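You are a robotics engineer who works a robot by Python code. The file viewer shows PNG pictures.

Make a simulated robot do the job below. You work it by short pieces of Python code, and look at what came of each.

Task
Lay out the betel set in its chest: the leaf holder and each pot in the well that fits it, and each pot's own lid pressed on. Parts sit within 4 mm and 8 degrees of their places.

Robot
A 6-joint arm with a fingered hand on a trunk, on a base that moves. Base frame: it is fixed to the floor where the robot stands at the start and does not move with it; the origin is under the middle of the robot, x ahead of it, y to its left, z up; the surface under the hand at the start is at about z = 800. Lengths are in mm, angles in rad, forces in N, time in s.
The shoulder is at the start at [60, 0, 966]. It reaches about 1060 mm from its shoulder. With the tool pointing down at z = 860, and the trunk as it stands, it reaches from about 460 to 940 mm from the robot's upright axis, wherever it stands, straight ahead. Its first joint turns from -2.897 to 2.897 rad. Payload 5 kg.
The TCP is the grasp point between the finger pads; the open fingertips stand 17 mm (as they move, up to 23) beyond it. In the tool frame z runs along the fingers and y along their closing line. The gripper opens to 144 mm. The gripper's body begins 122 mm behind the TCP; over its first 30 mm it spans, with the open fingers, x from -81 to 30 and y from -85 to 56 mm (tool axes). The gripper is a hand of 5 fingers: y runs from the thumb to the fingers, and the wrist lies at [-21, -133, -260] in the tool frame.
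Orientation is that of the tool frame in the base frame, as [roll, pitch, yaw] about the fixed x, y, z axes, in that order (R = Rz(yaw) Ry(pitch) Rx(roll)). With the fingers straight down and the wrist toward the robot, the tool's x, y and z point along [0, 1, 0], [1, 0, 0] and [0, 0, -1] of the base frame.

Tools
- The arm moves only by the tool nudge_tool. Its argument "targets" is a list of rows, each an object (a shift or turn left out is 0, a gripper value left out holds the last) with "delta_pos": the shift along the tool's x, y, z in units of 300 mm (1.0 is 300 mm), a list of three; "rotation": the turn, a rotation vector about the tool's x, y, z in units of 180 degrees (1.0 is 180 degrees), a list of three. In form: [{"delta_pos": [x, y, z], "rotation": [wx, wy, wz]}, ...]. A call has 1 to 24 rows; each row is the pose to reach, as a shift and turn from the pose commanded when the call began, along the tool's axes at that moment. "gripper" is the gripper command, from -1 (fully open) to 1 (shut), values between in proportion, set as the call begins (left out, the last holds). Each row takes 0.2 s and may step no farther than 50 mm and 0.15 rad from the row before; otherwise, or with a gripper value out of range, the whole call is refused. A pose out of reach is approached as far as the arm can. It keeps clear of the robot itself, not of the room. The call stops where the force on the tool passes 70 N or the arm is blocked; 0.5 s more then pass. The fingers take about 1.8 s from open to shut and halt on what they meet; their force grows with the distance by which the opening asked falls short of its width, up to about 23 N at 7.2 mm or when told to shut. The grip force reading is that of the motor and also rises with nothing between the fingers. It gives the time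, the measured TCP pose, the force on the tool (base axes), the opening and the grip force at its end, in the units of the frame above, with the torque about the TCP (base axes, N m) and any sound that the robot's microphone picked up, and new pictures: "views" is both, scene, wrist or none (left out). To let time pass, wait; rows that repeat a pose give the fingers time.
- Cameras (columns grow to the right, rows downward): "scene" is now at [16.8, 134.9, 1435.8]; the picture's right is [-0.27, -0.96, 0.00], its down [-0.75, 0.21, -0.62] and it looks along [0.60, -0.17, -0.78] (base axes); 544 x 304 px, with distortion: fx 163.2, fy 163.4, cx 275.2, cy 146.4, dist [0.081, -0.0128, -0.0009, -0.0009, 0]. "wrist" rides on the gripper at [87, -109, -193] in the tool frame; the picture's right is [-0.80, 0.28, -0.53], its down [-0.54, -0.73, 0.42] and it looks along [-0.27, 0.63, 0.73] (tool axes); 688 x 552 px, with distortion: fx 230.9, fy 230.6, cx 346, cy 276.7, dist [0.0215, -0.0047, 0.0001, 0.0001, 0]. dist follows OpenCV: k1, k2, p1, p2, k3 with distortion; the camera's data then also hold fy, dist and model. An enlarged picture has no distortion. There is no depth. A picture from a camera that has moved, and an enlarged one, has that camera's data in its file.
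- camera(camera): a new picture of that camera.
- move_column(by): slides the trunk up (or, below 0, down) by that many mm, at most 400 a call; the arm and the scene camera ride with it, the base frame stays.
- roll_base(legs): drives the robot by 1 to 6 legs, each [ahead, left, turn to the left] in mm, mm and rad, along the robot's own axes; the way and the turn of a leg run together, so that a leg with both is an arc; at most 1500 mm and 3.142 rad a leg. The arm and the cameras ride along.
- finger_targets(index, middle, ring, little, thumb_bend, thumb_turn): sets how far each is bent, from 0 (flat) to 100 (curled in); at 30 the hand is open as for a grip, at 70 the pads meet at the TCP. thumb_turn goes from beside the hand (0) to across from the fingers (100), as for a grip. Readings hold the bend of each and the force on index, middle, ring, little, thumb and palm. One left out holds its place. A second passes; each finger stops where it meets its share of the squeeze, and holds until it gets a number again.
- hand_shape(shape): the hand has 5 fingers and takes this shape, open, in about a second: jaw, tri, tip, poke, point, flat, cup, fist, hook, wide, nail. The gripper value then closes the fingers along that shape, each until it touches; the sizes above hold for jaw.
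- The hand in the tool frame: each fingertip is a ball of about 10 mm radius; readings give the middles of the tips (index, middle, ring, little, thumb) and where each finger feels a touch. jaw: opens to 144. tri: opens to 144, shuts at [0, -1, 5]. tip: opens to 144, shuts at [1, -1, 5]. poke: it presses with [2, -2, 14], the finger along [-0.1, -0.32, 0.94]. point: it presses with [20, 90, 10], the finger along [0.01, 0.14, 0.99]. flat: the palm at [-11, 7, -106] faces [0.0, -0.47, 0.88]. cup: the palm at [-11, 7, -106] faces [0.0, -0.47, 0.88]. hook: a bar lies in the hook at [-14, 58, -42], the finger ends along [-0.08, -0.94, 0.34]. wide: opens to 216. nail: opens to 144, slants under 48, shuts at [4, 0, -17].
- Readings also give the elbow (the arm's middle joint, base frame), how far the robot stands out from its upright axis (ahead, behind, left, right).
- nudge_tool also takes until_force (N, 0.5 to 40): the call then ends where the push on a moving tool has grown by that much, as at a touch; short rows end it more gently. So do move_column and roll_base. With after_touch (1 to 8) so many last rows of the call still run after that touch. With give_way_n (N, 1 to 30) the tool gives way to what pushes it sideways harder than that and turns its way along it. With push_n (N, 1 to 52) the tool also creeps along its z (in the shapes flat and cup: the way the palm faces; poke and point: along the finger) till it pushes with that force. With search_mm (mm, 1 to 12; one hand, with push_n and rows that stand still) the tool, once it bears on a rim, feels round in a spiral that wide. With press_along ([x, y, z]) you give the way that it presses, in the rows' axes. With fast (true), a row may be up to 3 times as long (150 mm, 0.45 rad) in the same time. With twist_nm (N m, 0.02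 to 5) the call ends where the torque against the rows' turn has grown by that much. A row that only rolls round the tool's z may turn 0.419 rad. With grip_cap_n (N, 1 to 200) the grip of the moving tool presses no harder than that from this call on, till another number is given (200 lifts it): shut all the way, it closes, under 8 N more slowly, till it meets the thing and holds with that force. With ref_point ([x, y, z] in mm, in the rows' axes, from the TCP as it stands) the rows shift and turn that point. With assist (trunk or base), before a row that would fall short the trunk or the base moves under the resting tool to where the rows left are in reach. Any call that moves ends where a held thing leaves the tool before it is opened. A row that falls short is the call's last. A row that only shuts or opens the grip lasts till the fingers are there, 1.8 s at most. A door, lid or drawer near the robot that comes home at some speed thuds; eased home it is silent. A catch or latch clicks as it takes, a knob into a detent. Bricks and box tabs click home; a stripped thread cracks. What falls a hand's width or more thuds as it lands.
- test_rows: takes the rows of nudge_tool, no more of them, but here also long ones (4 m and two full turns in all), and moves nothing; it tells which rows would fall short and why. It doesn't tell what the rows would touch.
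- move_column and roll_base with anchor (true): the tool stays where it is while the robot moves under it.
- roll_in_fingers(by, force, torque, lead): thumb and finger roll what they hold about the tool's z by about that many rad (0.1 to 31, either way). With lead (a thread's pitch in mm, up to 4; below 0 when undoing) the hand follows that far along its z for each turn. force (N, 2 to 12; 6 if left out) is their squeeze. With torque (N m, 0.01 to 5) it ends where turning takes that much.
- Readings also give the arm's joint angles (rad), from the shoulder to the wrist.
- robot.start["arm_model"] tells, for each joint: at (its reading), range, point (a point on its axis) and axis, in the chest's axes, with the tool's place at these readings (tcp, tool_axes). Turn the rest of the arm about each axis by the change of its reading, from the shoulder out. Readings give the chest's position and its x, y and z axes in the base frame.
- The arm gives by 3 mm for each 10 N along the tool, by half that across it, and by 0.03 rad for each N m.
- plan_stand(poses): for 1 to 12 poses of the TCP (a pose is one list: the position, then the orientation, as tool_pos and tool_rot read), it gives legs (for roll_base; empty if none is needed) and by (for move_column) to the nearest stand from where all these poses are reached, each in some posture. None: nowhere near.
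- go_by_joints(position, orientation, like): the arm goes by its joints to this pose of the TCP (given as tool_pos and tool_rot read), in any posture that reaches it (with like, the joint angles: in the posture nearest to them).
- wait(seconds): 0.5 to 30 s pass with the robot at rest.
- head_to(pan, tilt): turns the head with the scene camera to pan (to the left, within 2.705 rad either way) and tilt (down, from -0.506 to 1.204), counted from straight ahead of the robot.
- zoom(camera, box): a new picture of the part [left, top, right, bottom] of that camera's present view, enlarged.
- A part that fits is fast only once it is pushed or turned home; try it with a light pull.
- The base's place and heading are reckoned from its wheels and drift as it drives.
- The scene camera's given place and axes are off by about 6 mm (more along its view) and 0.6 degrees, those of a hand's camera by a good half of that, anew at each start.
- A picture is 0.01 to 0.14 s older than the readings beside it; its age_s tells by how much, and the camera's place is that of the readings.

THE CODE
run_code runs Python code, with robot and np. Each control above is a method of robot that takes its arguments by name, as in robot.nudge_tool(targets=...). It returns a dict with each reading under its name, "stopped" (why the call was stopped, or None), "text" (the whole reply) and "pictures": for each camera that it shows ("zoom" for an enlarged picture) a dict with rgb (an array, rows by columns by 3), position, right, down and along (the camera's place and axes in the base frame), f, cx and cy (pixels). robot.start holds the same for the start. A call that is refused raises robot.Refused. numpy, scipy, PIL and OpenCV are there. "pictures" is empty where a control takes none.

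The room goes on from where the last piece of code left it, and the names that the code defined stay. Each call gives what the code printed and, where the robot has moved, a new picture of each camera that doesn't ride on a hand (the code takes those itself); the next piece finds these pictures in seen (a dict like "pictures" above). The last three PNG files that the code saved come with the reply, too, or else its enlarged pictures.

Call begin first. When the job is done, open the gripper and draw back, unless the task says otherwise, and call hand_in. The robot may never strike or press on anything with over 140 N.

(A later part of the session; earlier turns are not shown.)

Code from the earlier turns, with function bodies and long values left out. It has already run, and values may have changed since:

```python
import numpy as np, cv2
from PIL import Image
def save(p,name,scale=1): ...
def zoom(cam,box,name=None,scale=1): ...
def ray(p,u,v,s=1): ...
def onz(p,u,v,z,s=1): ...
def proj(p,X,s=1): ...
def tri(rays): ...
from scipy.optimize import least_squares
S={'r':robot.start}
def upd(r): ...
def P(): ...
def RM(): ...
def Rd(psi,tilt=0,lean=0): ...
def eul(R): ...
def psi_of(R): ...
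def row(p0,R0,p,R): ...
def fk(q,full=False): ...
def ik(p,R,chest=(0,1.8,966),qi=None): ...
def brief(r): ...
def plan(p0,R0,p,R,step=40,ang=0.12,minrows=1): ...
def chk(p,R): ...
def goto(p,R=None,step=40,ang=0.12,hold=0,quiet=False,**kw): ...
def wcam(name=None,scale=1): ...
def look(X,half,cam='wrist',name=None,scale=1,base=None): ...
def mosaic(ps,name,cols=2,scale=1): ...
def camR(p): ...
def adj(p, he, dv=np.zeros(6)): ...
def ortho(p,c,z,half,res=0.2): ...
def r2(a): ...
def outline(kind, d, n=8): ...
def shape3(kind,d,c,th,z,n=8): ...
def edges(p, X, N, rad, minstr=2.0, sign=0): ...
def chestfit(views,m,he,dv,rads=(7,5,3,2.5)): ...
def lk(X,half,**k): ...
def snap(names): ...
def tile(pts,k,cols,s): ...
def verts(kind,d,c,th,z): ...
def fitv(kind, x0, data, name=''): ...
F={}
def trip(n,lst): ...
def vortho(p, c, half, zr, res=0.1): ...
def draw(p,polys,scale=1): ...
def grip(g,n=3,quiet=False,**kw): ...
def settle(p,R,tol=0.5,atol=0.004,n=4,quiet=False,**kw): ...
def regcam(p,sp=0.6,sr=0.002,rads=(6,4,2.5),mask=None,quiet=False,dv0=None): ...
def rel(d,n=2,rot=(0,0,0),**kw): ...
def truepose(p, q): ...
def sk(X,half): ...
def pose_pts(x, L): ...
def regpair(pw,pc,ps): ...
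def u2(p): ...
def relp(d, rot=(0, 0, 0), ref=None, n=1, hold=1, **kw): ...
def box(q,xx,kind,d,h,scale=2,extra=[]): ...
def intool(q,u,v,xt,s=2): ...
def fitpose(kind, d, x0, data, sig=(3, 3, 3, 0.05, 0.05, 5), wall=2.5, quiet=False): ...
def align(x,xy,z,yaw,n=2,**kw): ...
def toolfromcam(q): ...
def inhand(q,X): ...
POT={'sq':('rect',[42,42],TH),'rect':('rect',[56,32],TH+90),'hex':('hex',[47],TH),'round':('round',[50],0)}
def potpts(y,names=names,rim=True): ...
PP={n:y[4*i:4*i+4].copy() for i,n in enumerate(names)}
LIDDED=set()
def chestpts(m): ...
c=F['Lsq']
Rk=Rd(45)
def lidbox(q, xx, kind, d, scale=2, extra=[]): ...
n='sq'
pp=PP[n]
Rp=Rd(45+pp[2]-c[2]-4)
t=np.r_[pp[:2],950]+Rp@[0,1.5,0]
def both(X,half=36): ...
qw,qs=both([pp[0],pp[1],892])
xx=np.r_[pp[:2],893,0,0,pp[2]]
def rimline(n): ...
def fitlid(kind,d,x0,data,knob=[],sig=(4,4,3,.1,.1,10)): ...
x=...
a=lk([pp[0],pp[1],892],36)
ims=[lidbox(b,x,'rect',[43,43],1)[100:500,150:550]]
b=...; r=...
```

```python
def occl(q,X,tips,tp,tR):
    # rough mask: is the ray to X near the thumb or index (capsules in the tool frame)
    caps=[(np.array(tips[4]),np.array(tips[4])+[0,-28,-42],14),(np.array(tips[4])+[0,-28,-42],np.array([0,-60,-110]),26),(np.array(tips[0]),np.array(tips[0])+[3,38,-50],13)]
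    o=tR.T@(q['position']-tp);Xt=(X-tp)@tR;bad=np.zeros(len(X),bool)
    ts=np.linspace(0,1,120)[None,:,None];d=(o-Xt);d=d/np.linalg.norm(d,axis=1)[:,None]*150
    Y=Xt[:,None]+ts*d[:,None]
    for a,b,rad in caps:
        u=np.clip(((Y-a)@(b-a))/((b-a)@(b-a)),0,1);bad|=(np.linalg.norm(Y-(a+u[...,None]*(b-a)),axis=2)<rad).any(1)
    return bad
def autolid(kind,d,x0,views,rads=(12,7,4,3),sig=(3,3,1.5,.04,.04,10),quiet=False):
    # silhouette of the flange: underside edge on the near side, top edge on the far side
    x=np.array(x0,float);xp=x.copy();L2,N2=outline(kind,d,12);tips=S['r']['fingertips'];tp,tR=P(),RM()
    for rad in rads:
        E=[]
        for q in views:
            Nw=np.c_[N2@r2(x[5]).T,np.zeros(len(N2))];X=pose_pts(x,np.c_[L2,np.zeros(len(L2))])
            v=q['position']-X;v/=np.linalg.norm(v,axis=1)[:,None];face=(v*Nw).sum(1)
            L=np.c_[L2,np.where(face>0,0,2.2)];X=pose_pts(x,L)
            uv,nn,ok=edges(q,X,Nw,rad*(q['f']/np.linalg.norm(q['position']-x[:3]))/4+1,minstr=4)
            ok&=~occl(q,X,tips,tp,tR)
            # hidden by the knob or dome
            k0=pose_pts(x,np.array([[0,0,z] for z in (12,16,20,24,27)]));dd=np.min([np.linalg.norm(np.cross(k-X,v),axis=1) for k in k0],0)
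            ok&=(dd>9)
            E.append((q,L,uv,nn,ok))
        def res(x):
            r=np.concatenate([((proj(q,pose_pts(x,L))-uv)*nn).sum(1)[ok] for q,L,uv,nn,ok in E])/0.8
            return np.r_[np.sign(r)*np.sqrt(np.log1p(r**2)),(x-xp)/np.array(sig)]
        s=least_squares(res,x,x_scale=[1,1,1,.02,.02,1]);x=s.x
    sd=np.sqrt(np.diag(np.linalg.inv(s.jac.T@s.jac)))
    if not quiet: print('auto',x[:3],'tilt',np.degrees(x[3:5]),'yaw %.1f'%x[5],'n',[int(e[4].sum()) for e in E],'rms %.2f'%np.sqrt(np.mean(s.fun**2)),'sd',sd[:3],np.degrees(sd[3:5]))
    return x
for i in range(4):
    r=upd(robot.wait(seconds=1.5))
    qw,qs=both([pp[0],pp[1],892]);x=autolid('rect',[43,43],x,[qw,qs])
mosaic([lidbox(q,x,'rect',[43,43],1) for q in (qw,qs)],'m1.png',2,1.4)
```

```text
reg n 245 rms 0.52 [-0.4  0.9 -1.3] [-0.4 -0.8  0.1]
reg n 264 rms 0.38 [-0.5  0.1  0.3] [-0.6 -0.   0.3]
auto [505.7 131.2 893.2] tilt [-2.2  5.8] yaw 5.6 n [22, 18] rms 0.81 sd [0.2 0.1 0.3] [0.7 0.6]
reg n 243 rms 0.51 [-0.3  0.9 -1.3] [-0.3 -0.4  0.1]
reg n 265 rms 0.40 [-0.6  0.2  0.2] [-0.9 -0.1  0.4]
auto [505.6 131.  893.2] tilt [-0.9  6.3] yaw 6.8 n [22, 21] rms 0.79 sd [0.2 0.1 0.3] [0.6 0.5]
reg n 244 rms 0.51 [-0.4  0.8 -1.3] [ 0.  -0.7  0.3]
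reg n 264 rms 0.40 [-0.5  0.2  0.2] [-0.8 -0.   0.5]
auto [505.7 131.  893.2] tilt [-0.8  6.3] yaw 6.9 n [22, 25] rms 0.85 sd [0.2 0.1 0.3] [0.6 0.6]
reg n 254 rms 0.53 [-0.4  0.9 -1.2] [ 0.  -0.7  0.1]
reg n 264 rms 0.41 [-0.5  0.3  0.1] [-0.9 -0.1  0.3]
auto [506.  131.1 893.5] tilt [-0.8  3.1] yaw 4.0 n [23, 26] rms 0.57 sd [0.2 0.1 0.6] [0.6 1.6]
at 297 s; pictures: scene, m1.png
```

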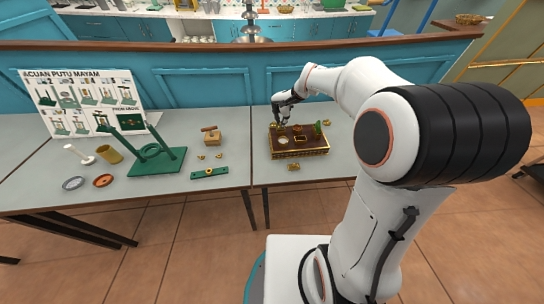

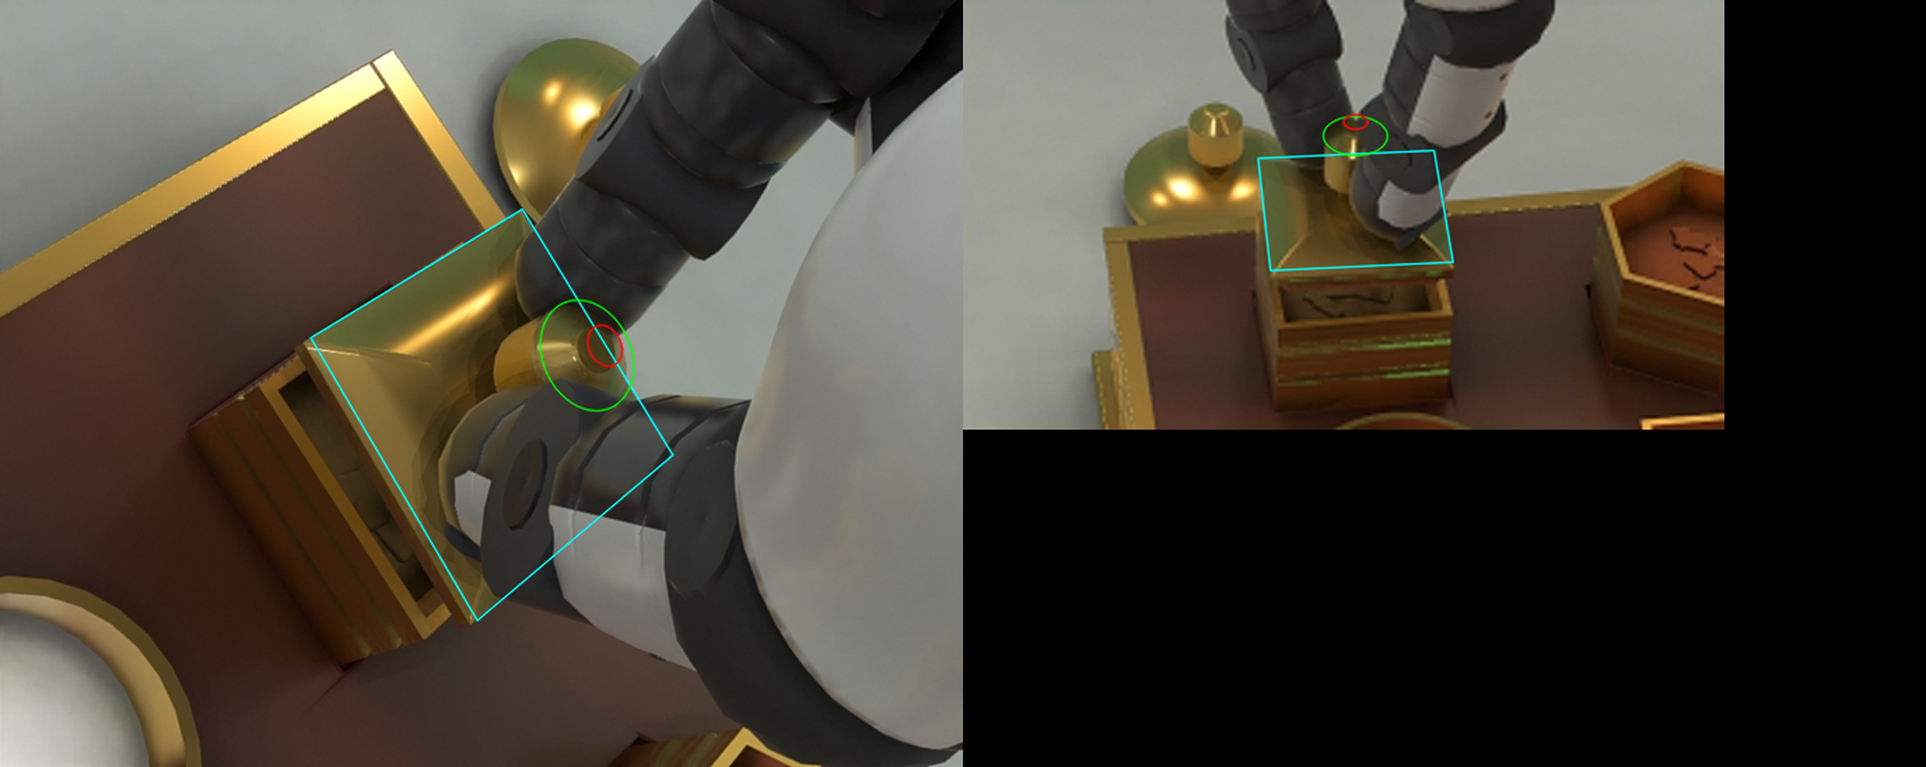

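```python
r=relp([-0.2,0,-5],rot=[0,-1,2.7],ref=x[:3],n=2);brief(r)
z0=P()[2]
r=relp([0,0,-12],n=12,hold=0,until_force=2.5);brief(r);print('sank',z0-P()[2]);print(r['text'])
qw,qs=both([pp[0],pp[1],885])
xx=np.r_[pp[:2],pp[3],0,0,pp[2]]
Image.fromarray(lidbox(qw,xx,'rect',[43,43],extra=rimline(n))).save('m1.png');Image.fromarray(lidbox(qs,xx,'rect',[43,43],extra=rimline(n))).save('m2.png')
```

```text
t 298.2 pos [508.5, 129.6, 911.9] psi 38.8 z [0.018, -0.006, -1.0] F [0.9, 0.3, -0.2] T [-0.03, 0.01, 0.01] open 5.3 gf 8.3 ff [9.8, 0.0, 0.0, 0.1, 9.7, 0.0] stop None {}
t 300.8 pos [505.2, 131.7, 905.2] psi 38.8 z [0.018, -0.006, -1.0] F [-0.1, -0.8, 0.3] T [-0.02, -0.01, -0.02] open 6.9 gf 10.5 ff [11.4, 0.0, 0.1, 0.0, 11.4, 0.0] stop stopped in row 11: the force on the tool changed by as much as was asked; the commanded pose now lies on the row's line, as far along as the tool got {}
sank 6.699999999999932
clock: 300.8
tool_pos: [505.2, 131.7, 905.2]
tool_rot: [3.131, 0.016, 2.247]
contact_force: [-0.1, -0.8, 0.3]
ft_torque: [-0.02, -0.01, -0.02]
opening: 6.9
grip_force: 10.5
shape: tip
bend: [67.0, 100.0, 100.0, 100.0, 67.0, 100.0]
finger forces: [11.4, 0.0, 0.1, 0.0, 11.4, 0.0]
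fingertips: [[1.0, 12.7, 5.7], [-12.0, -2.0, -83.6], [-34.9, -5.5, -93.8], [-52.2, -7.8, -99.7], [0.1, -17.7, 4.6]]
touch: [[1.1, 5.9, 6.2], -, -, -, [-0.6, -9.3, 5.1]]
joint angles: [-0.072, 0.161, 0.0, 1.861, 0.412, 0.744, -1.208]
elbow: [24.2, 6.9, 1308.6]
joints allow a turn about the tool's z of: [0.175, -1.571]
trunk travel left (down, up): [-375.0, 215.0]
robot x, y, heading: [-131.7, 2.2, -0.009]
stands out: [715.0, 319.0, 319.0, 319.0]
chest position: [-129.2, -0.5, 964.9]
chest axes: [[1.0, -0.003, -0.001], [0.003, 1.0, -0.0006], [0.001, 0.0006, 1.0]]
head pan, tilt: [-0.002, 0.85]
stopped in row 11: the force on the tool changed by as much as was asked; the commanded pose now lies on the row's line, as far along as the tool got
reg n 237 rms 0.56 [-0.   0.5 -1.2] [ 1.6 -2.5  0.1]
reg n 251 rms 0.43 [-0.9 -0.1 -0.7] [-0.6 -1.   0.8]
at 301 s; pictures: scene, m1.png, m2.png
```

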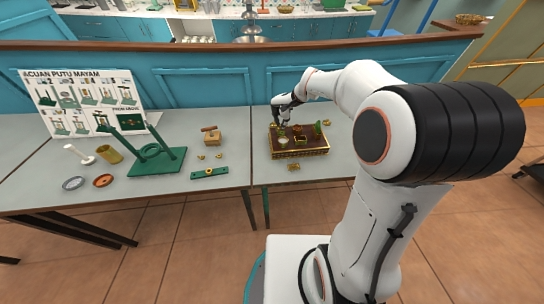

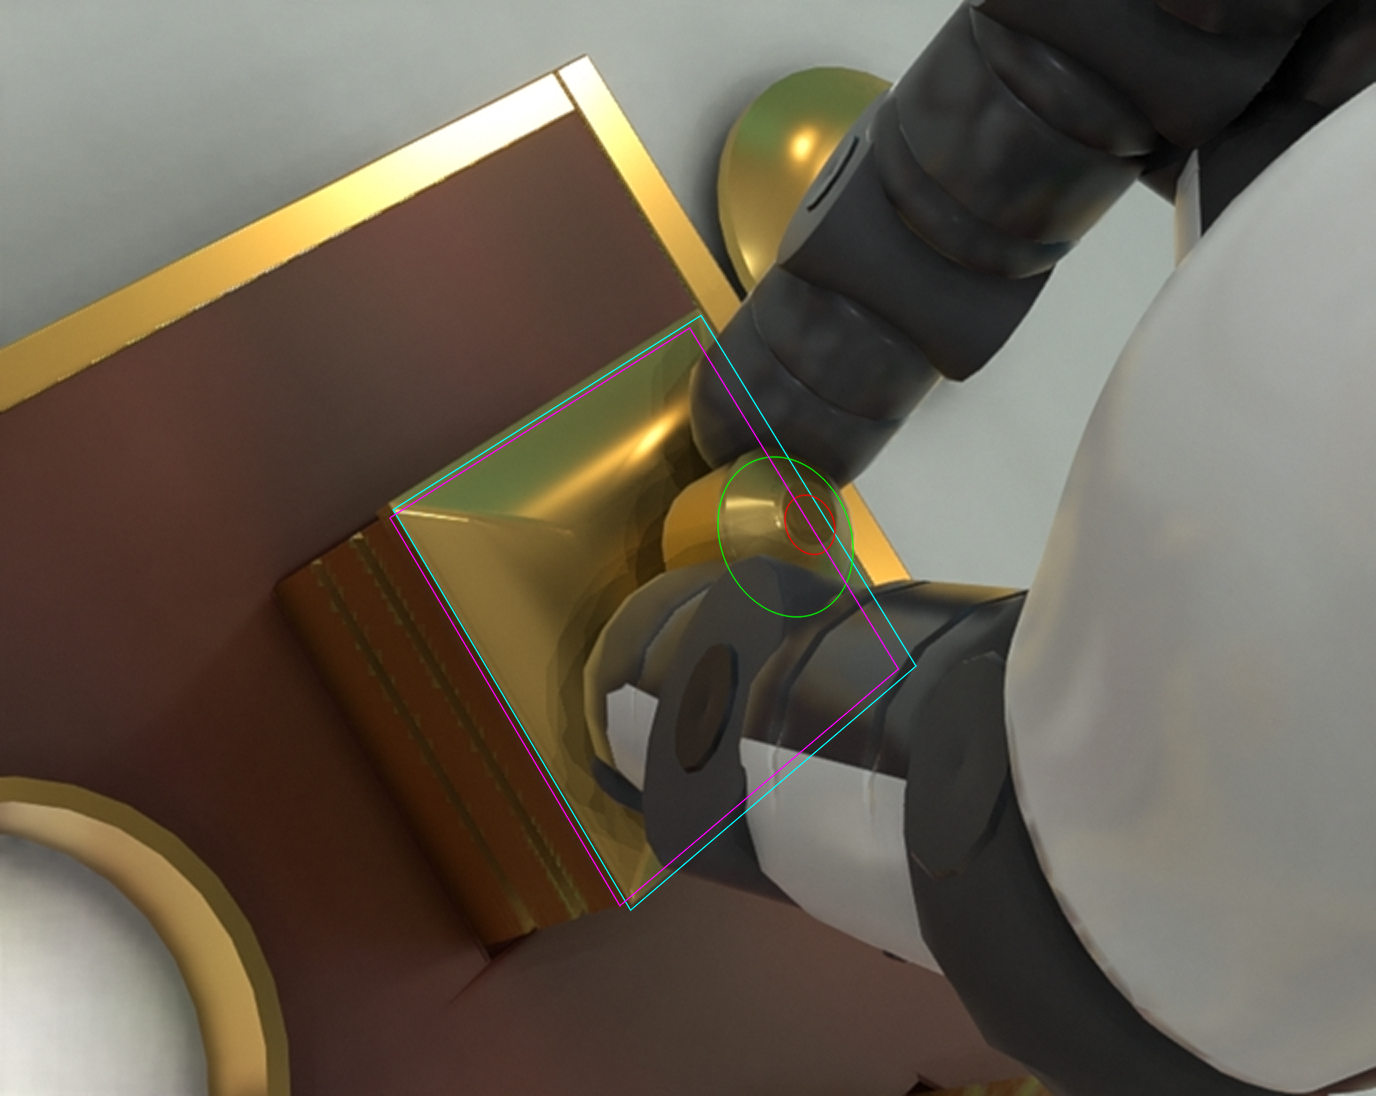

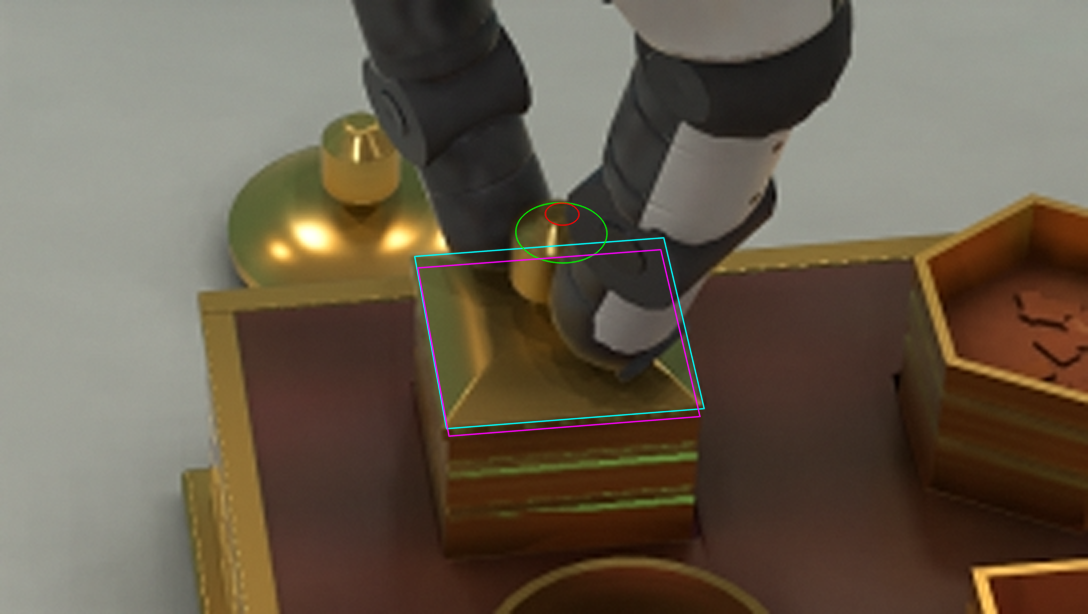

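```python
def short(r):
    keep=[l for l in r['text'].split('\n') if not l.startswith(('shape','bend','joint','elbow','trunk','robot x','stands','chest','head','ft_t','tool_rot'))]
    print(' | '.join(keep))
r=upd(robot.nudge_tool(targets=[{'delta_pos':[0,0,0]}]*10,push_n=15,grip_cap_n=18));short(r)
qw,qs=both([pp[0],pp[1],885])
mosaic([lidbox(q,xx,'rect',[43,43],1) for q in (qw,qs)],'m1.png',2,1.4)
```

```text
clock: 303.0 | tool_pos: [507.0, 132.6, 905.3] | contact_force: [-1.5, 0.0, 13.3] | mean force: [-1.25, 0.09, 12.79] | opening: 6.6 | grip_force: 18.0 | finger forces: [23.3, 0.0, 0.0, 0.1, 20.8, 0.0] | fingertips: [[1.8, 12.7, 5.9], [-12.0, -2.0, -83.6], [-34.9, -5.5, -93.8], [-52.2, -7.8, -99.7], [0.4, -17.5, 3.9]] | touch: [[1.4, 9.1, 10.0], -, -, -, [-0.3, -9.3, 5.5]] | heard: snap
reg n 228 rms 0.53 [ 0.5  0.2 -0.9] [ 0.1 -2.6  0.2]
reg n 255 rms 0.42 [-0.8 -0.1 -0.6] [-0.7 -0.9  0.7]
at 303 s; pictures: scene, m1.png
```

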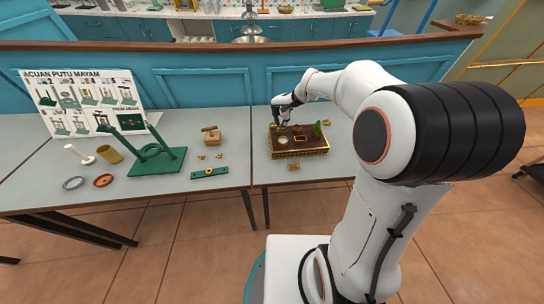

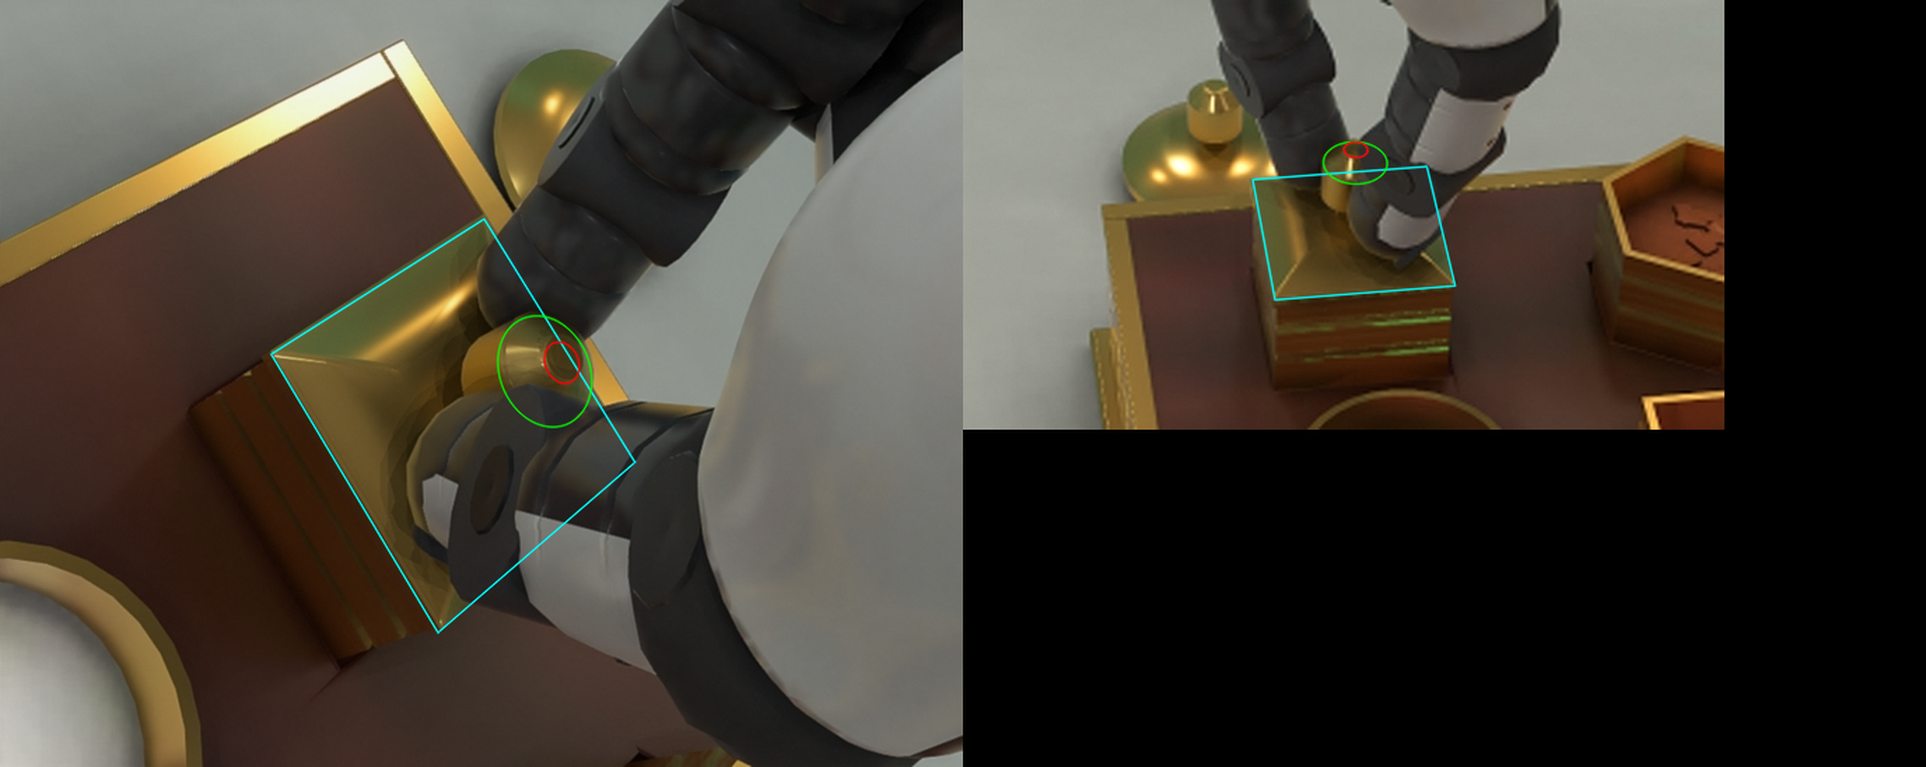

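```python
r=relp([0,0,8],n=4,hold=3);short(r)
ps=sk([pp[0],pp[1],885],36);pw=lk([pp[0],pp[1],885],36)
r=relp([0,0,-7],n=7,hold=0,until_force=2.5);short(r)
r=relp([0,0,-0.5],n=1,hold=2);short(r)
ps2=sk([pp[0],pp[1],885],36);pw2=lk([pp[0],pp[1],885],36)
mosaic([lidbox(q,xx,'rect',[43,43],1) for q in (pw,pw2,ps,ps2)],'m1.png',2,1.2)
```

```text
clock: 304.7 | tool_pos: [507.2, 130.6, 906.9] | contact_force: [-0.4, -0.7, 0.5] | mean force: [0.1, -0.45, 0.28] | opening: 5.4 | grip_force: 7.8 | finger forces: [8.2, 0.0, 0.1, 0.1, 8.8, 0.0] | fingertips: [[2.1, 12.5, 6.9], [-12.0, -2.0, -83.6], [-34.9, -5.5, -93.8], [-52.2, -7.8, -99.7], [-0.3, -18.9, 4.7]] | touch: [[0.2, 5.5, 5.4], -, -, -, [-0.1, -9.3, 4.9]]
clock: 305.8 | tool_pos: [506.5, 132.2, 907.1] | contact_force: [0.0, -0.9, 1.1] | opening: 4.5 | grip_force: 12.0 | finger forces: [12.0, 0.0, 0.0, 0.0, 12.3, 0.0] | fingertips: [[0.9, 13.0, 7.3], [-12.0, -2.0, -83.6], [-34.9, -5.5, -93.8], [-52.2, -7.8, -99.7], [0.1, -16.9, 5.0]] | touch: [[-0.1, 6.7, 7.0], -, -, -, [0.0, -9.5, 5.7]] | stopped in row 3: the force on the tool changed by as much as was asked; the commanded pose now lies on the row's line, as far along as the tool got
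clock: 306.4 | tool_pos: [508.0, 131.9, 905.9] | contact_force: [-0.3, -0.4, 1.5] | mean force: [-0.26, -0.84, 1.53] | opening: 6.5 | grip_force: 8.0 | finger forces: [9.6, 0.0, 0.0, 0.0, 9.9, 0.0] | fingertips: [[2.0, 13.9, 5.9], [-12.0, -2.0, -83.6], [-34.9, -5.5, -93.8], [-52.2, -7.8, -99.7], [-0.6, -16.6, 4.3]] | touch: [[1.2, 6.3, 6.2], -, -, -, [-0.7, -8.6, 5.5]]
at 306 s; pictures: scene, m1.png
```

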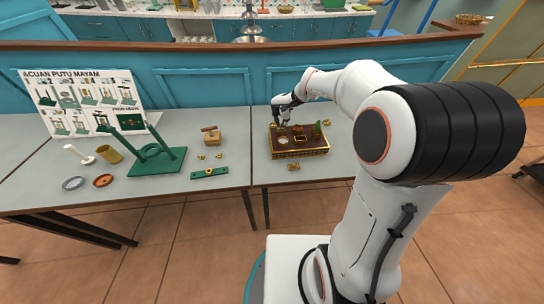

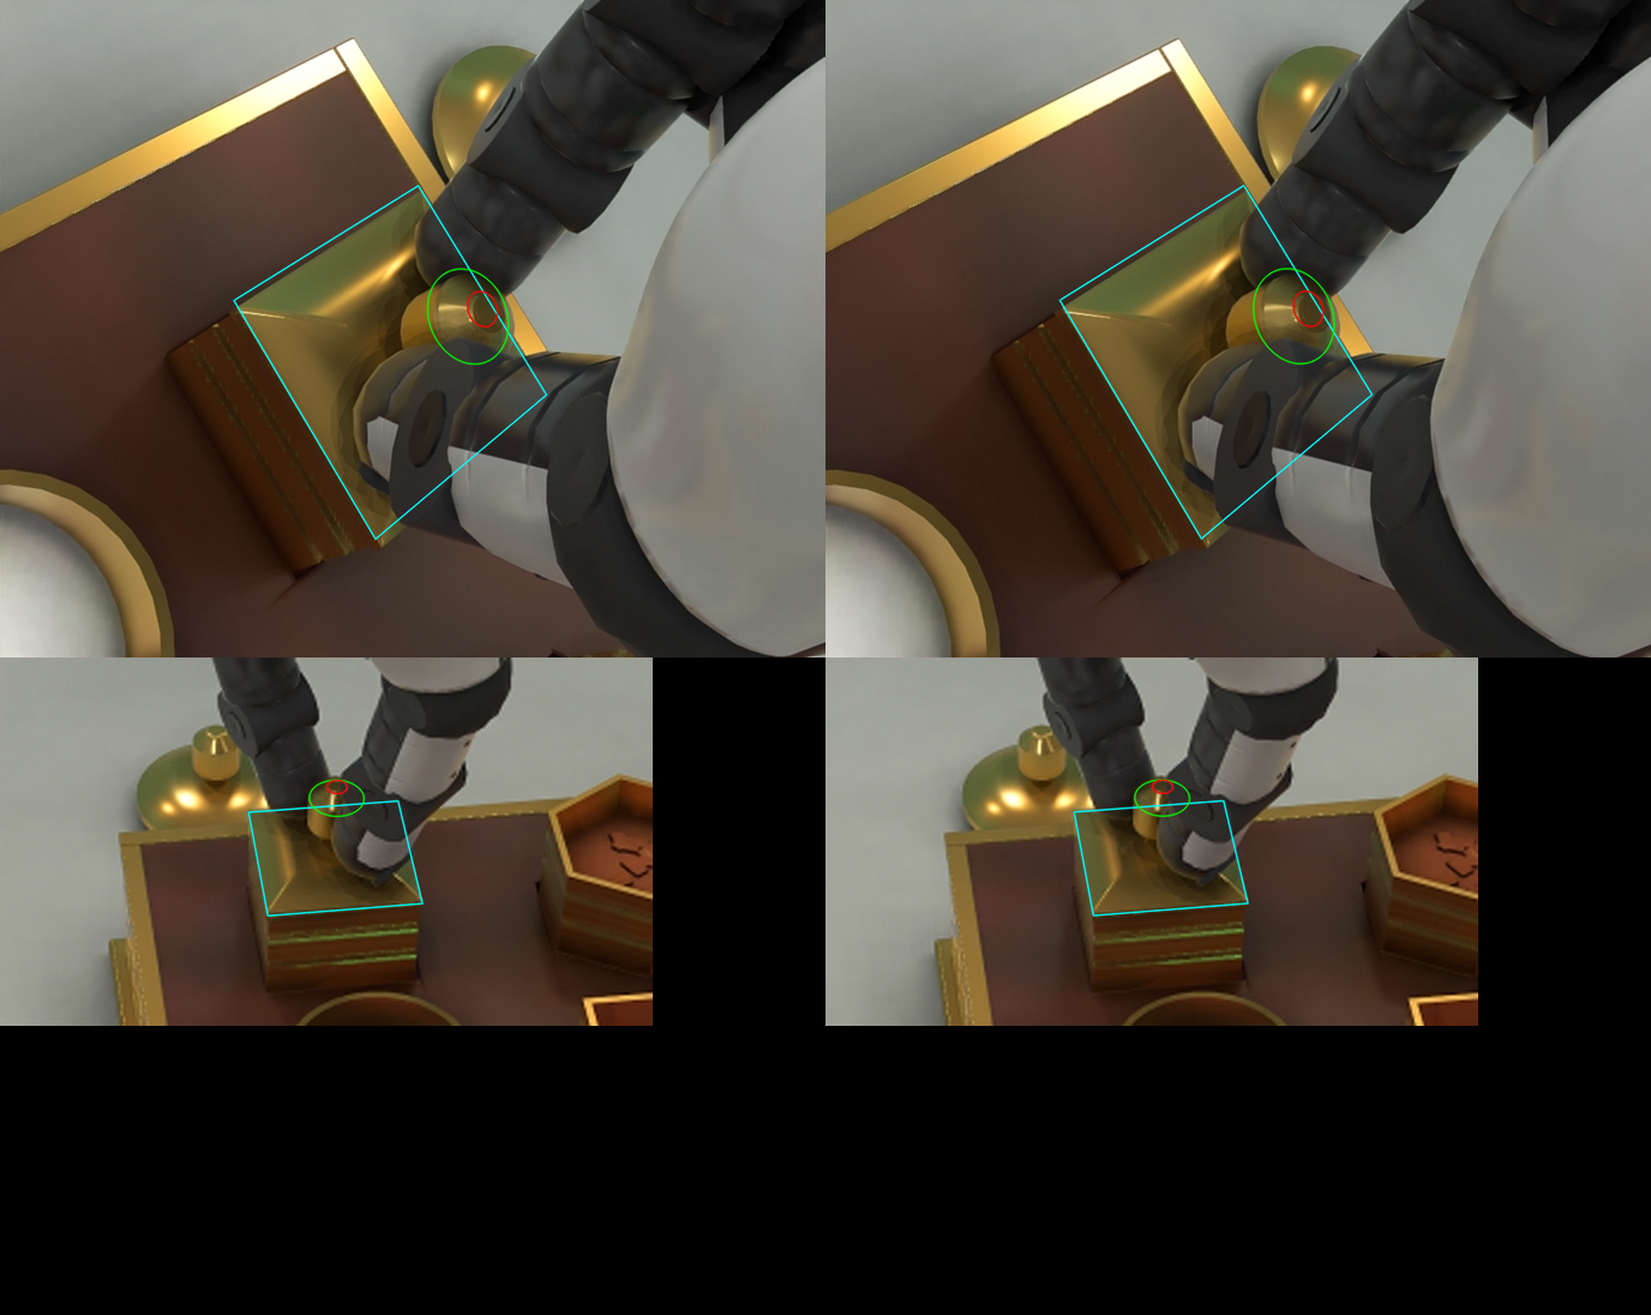

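```python
r=relp([0,0,5],n=4,hold=3);short(r)
ps=sk([pp[0],pp[1],885],36)
r=relp([0,0,-8],n=8,hold=0,until_force=2.5);short(r)
r=relp([0,0,-0.5],n=1,hold=2);short(r)
ps2=sk([pp[0],pp[1],885],36)
mosaic([lidbox(q,xx,'rect',[43,43],2)[100:614,250:900] for q in (ps,ps2)],'m1.png',2,1.2)
```

```text
clock: 308.3 | tool_pos: [506.1, 131.9, 910.5] | contact_force: [1.2, 0.3, -2.0] | mean force: [0.32, 0.15, -2.07] | opening: 5.8 | grip_force: 18.0 | finger forces: [15.1, 0.0, 0.0, 0.0, 14.6, 0.0] | fingertips: [[0.7, 12.6, 6.5], [-12.0, -2.0, -83.6], [-34.9, -5.5, -93.8], [-52.2, -7.8, -99.7], [0.9, -16.7, 3.9]] | touch: [[1.0, 5.0, 6.0], -, -, -, [0.2, -8.3, 5.1]]
clock: 310.3 | tool_pos: [507.1, 131.7, 907.0] | contact_force: [-0.8, -0.8, 1.0] | opening: 6.3 | grip_force: 9.8 | finger forces: [10.8, 0.0, 0.1, 0.0, 11.1, 0.0] | fingertips: [[0.7, 12.6, 6.5], [-12.0, -2.0, -83.6], [-34.9, -5.5, -93.8], [-52.2, -7.8, -99.7], [0.9, -16.7, 3.9]] | touch: [[-0.7, 6.0, 5.6], -, -, -, [0.1, -8.8, 4.9]] | stopped in row 7: the force on the tool changed by as much as was asked; the commanded pose now lies on the row's line, as far along as the tool got
clock: 311.1 | tool_pos: [507.2, 131.8, 907.0] | contact_force: [1.0, -1.0, 0.0] | mean force: [0.27, -0.53, 0.39] | opening: 6.1 | grip_force: 8.3 | finger forces: [9.1, 0.1, 0.1, 0.1, 9.0, 0.1] | fingertips: [[0.9, 13.6, 7.4], [-12.0, -2.0, -83.6], [-34.9, -5.5, -93.8], [-52.2, -7.8, -99.7], [0.5, -17.8, 3.8]] | touch: [[0.0, 5.5, 6.1], -, -, -, [-0.6, -9.4, 4.7]]
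at 311 s; pictures: scene, m1.png
```

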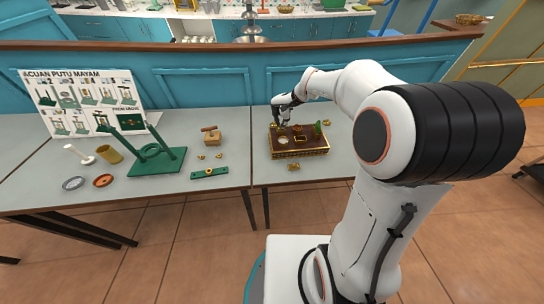

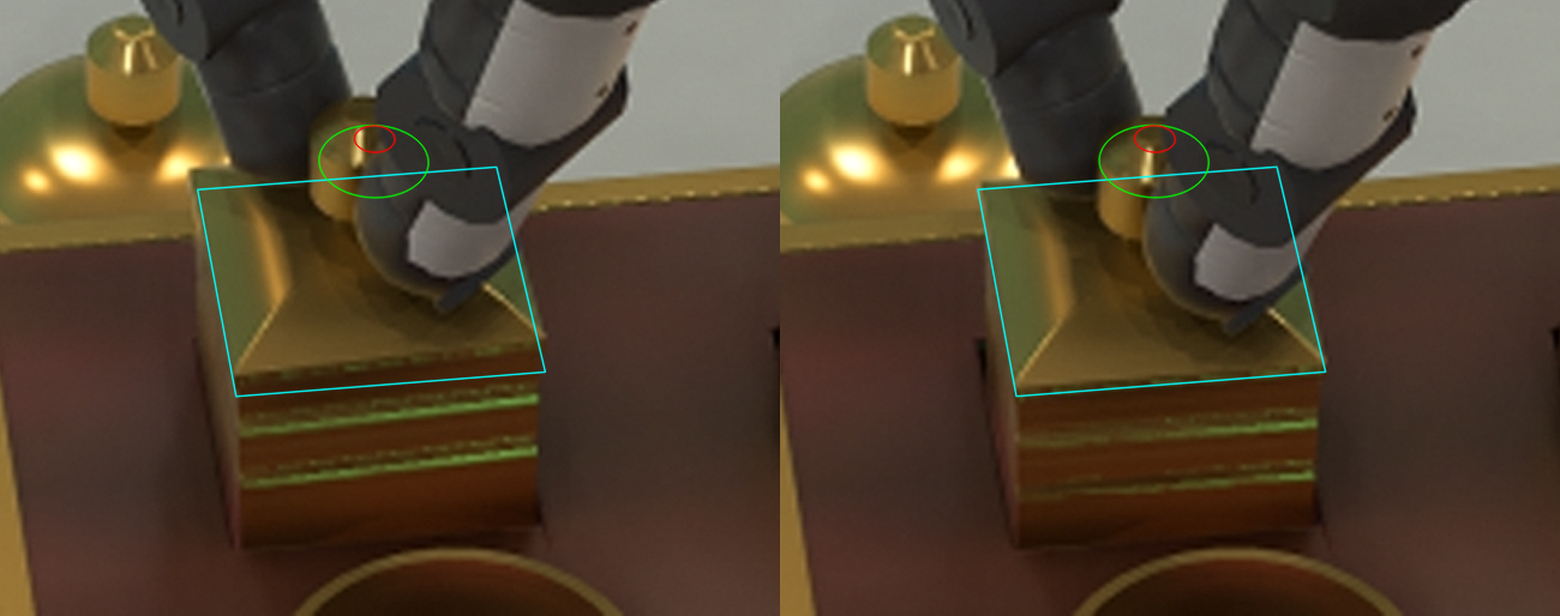

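```python
grip(0.5,4)
r=relp([0,0,70],n=4);brief(r)
LIDDED.add('sq')
qw,qs=both([pp[0],pp[1],885])
mosaic([lidbox(q,xx,'rect',[43,43],1) for q in (qw,qs)],'m1.png',2,1.2)
c=F['Lhex'];Rk=Rd(8)
goto([630,60,990],Rd(25),quiet=True)
print(chk([c[0],c[1],880],Rk))
goto([c[0],c[1],970],Rk,quiet=True)
goto([c[0],c[1],870],Rk,step=20,hold=1)
r=goto(np.r_[c[:2],838]+Rk@[0,1,0],Rk,step=8,until_force=3)
p=lk([c[0],c[1],820],30)
Image.fromarray(lidbox(p,np.r_[c[:2],806.3,0,0,c[2]],'hex',[48])).save('m2.png')
print(inhand(p,np.r_[c[:2],826]),r['fingertips'])
```

```text
g 0.5 open 36.7 gf 0.0 ff [0.0, 0.1, 0.0, 0.0, 0.0, 0.0] tips [[0.0, 29.6, 4.3], [-11.9, -5.5, -67.2], [-35.5, -10.3, -79.7], [-52.0, -13.2, -88.4], [-0.3, -29.8, 4.7]] F [-0.5, 0.4, -0.3] None
t 314.4 pos [506.3, 131.0, 976.3] psi 38.8 z [0.018, -0.004, -1.0] F [0.0, 0.4, -0.9] T [0.01, -0.01, 0.0] open 36.7 gf 0.2 ff [0.1, 0.0, 0.1, 0.0, 0.1, 0.1] stop None {}
reg n 229 rms 0.40 [-0.1  0.1 -1.2] [-0.3 -1.  -0.5]
reg n 231 rms 0.35 [-0.4  0.2  0.3] [-0.6 -0.   0. ]
every row is in reach
fingertips at the last pose, as now bent (base frame): [[670.0, -144.0, 876.0], [636.0, -160.0, 947.0], [635.0, -183.0, 960.0], [635.0, -201.0, 969.0], [612.0, -152.0, 876.0]]
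t 319.0 pos [642.7, -147.2, 870.9] psi 7.9 z [0.003, -0.002, -1.0] F [0.4, 0.6, 0.1] T [-0.06, 0.0, 0.02] open 36.7 gf 0.1 ff [0.1, 0.0, 0.0, 0.0, 0.1, 0.0] stop None {}
t 320.7 pos [642.2, -147.0, 836.5] psi 7.9 z [0.003, -0.004, -1.0] F [0.5, -0.2, -0.2] T [0.0, 0.03, -0.01] open 36.7 gf 0.2 ff [0.1, 0.0, 0.0, 0.1, 0.0, 0.0] stop None {}
[ 0.  -0.9 10.4] [[0.0, 29.6, 4.3], [-11.9, -5.5, -67.2], [-35.5, -10.3, -79.7], [-52.0, -13.2, -88.4], [-0.3, -29.8, 4.7]]
at 321 s; pictures: scene, m1.png, m2.png
```

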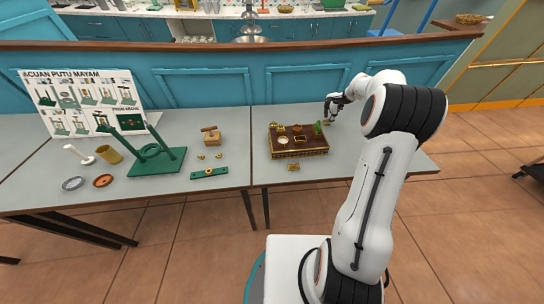

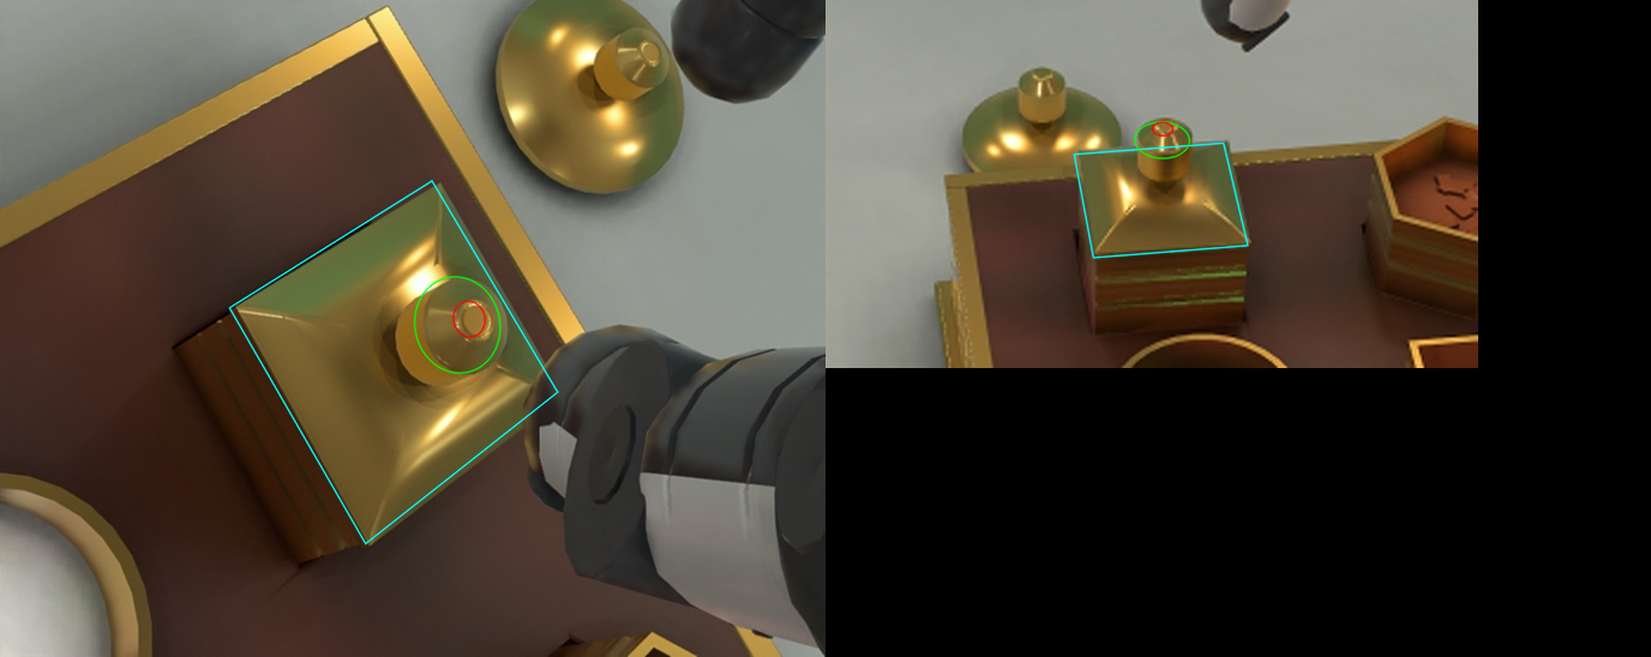

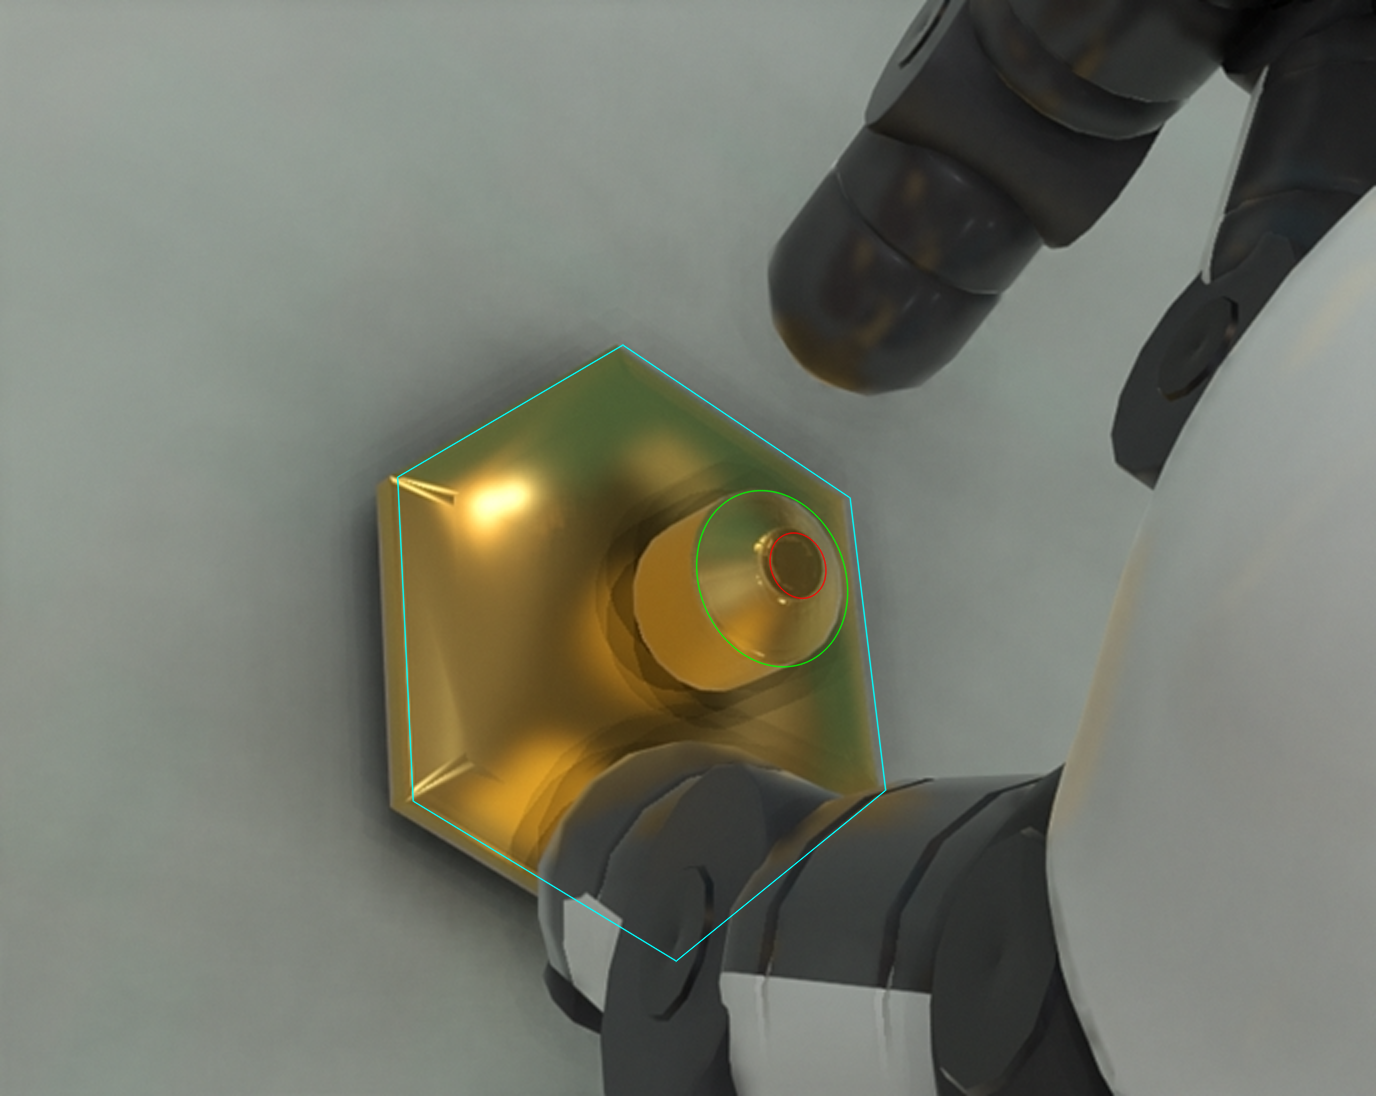

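```python
relp(RM()@[0.2,0.3,5.3],n=2)
r=grip(1,9,grip_cap_n=6);print(r['touch'])
r=relp([0,0,20],n=2);short(r)
assert r['grip_force']>3 and r['opening']>3
p2=lk([c[0],c[1],840],30)
save({'rgb':lidbox(p2,np.r_[c[:2],826.3,0,0,c[2]],'hex',[48],1)},'m3.png')
goto([c[0],c[1],950],Rk,step=20,quiet=True)
n='hex';pp=PP[n];Rp=Rd(8+pp[2]+60-c[2])
goto([640,45,960],Rp,step=25,ang=0.09,quiet=True)
t=np.r_[pp[:2],955]+Rp@[0,1.5,0]
goto(t,Rp,step=25,ang=0.09,quiet=True)
t[2]=916;goto(t,Rp,step=10,until_force=3)
qw,qs=both([pp[0],pp[1],892])
xx=np.r_[pp[:2],891,0,0,pp[2]]
Image.fromarray(lidbox(qw,xx,'hex',[48],extra=rimline(n))).save('m1.png');Image.fromarray(lidbox(qs,xx,'hex',[48],extra=rimline(n))).save('m2.png')
```

```text
g 1 open 11.9 gf 6.1 ff [5.4, 0.0, 0.0, 0.0, 5.4, 0.0] tips [[0.2, 17.6, 6.6], [-11.9, -2.7, -83.3], [-35.2, -7.2, -92.6], [-52.0, -6.8, -99.7], [0.5, -14.8, 3.6]] F [0.5, -0.7, -0.1] None
[[0.6, 8.6, 5.3], None, None, None, [1.5, -6.1, 4.0]]
clock: 325.2 | tool_pos: [642.0, -146.9, 852.5] | contact_force: [0.0, -0.9, 0.1] | opening: 11.9 | grip_force: 6.2 | finger forces: [5.4, 0.0, 0.1, 0.1, 5.3, 0.0] | fingertips: [[0.2, 17.6, 6.6], [-11.9, -2.7, -83.3], [-35.2, -7.2, -92.6], [-52.0, -6.8, -99.7], [0.5, -14.8, 3.6]] | touch: [[0.3, 8.9, 4.9], -, -, -, [0.9, -5.6, 4.2]]
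t 332.1 pos [520.7, 44.6, 915.2] psi 40.4 z [-0.002, 0.002, -1.0] F [-0.4, 0.4, -0.1] T [-0.01, -0.01, 0.01] open 9.3 gf 6.5 ff [5.2, 0.1, 0.0, 0.0, 5.2, 0.0] stop None {}
reg n 209 rms 0.50 [-0.1  0.1 -1.3] [-0.5  0.1 -0.4]
reg n 214 rms 0.41 [-0.6  0.1 -0.3] [-0.1 -0.6 -0.1]
at 332 s; pictures: scene, m3.png, m1.png, m2.png
```

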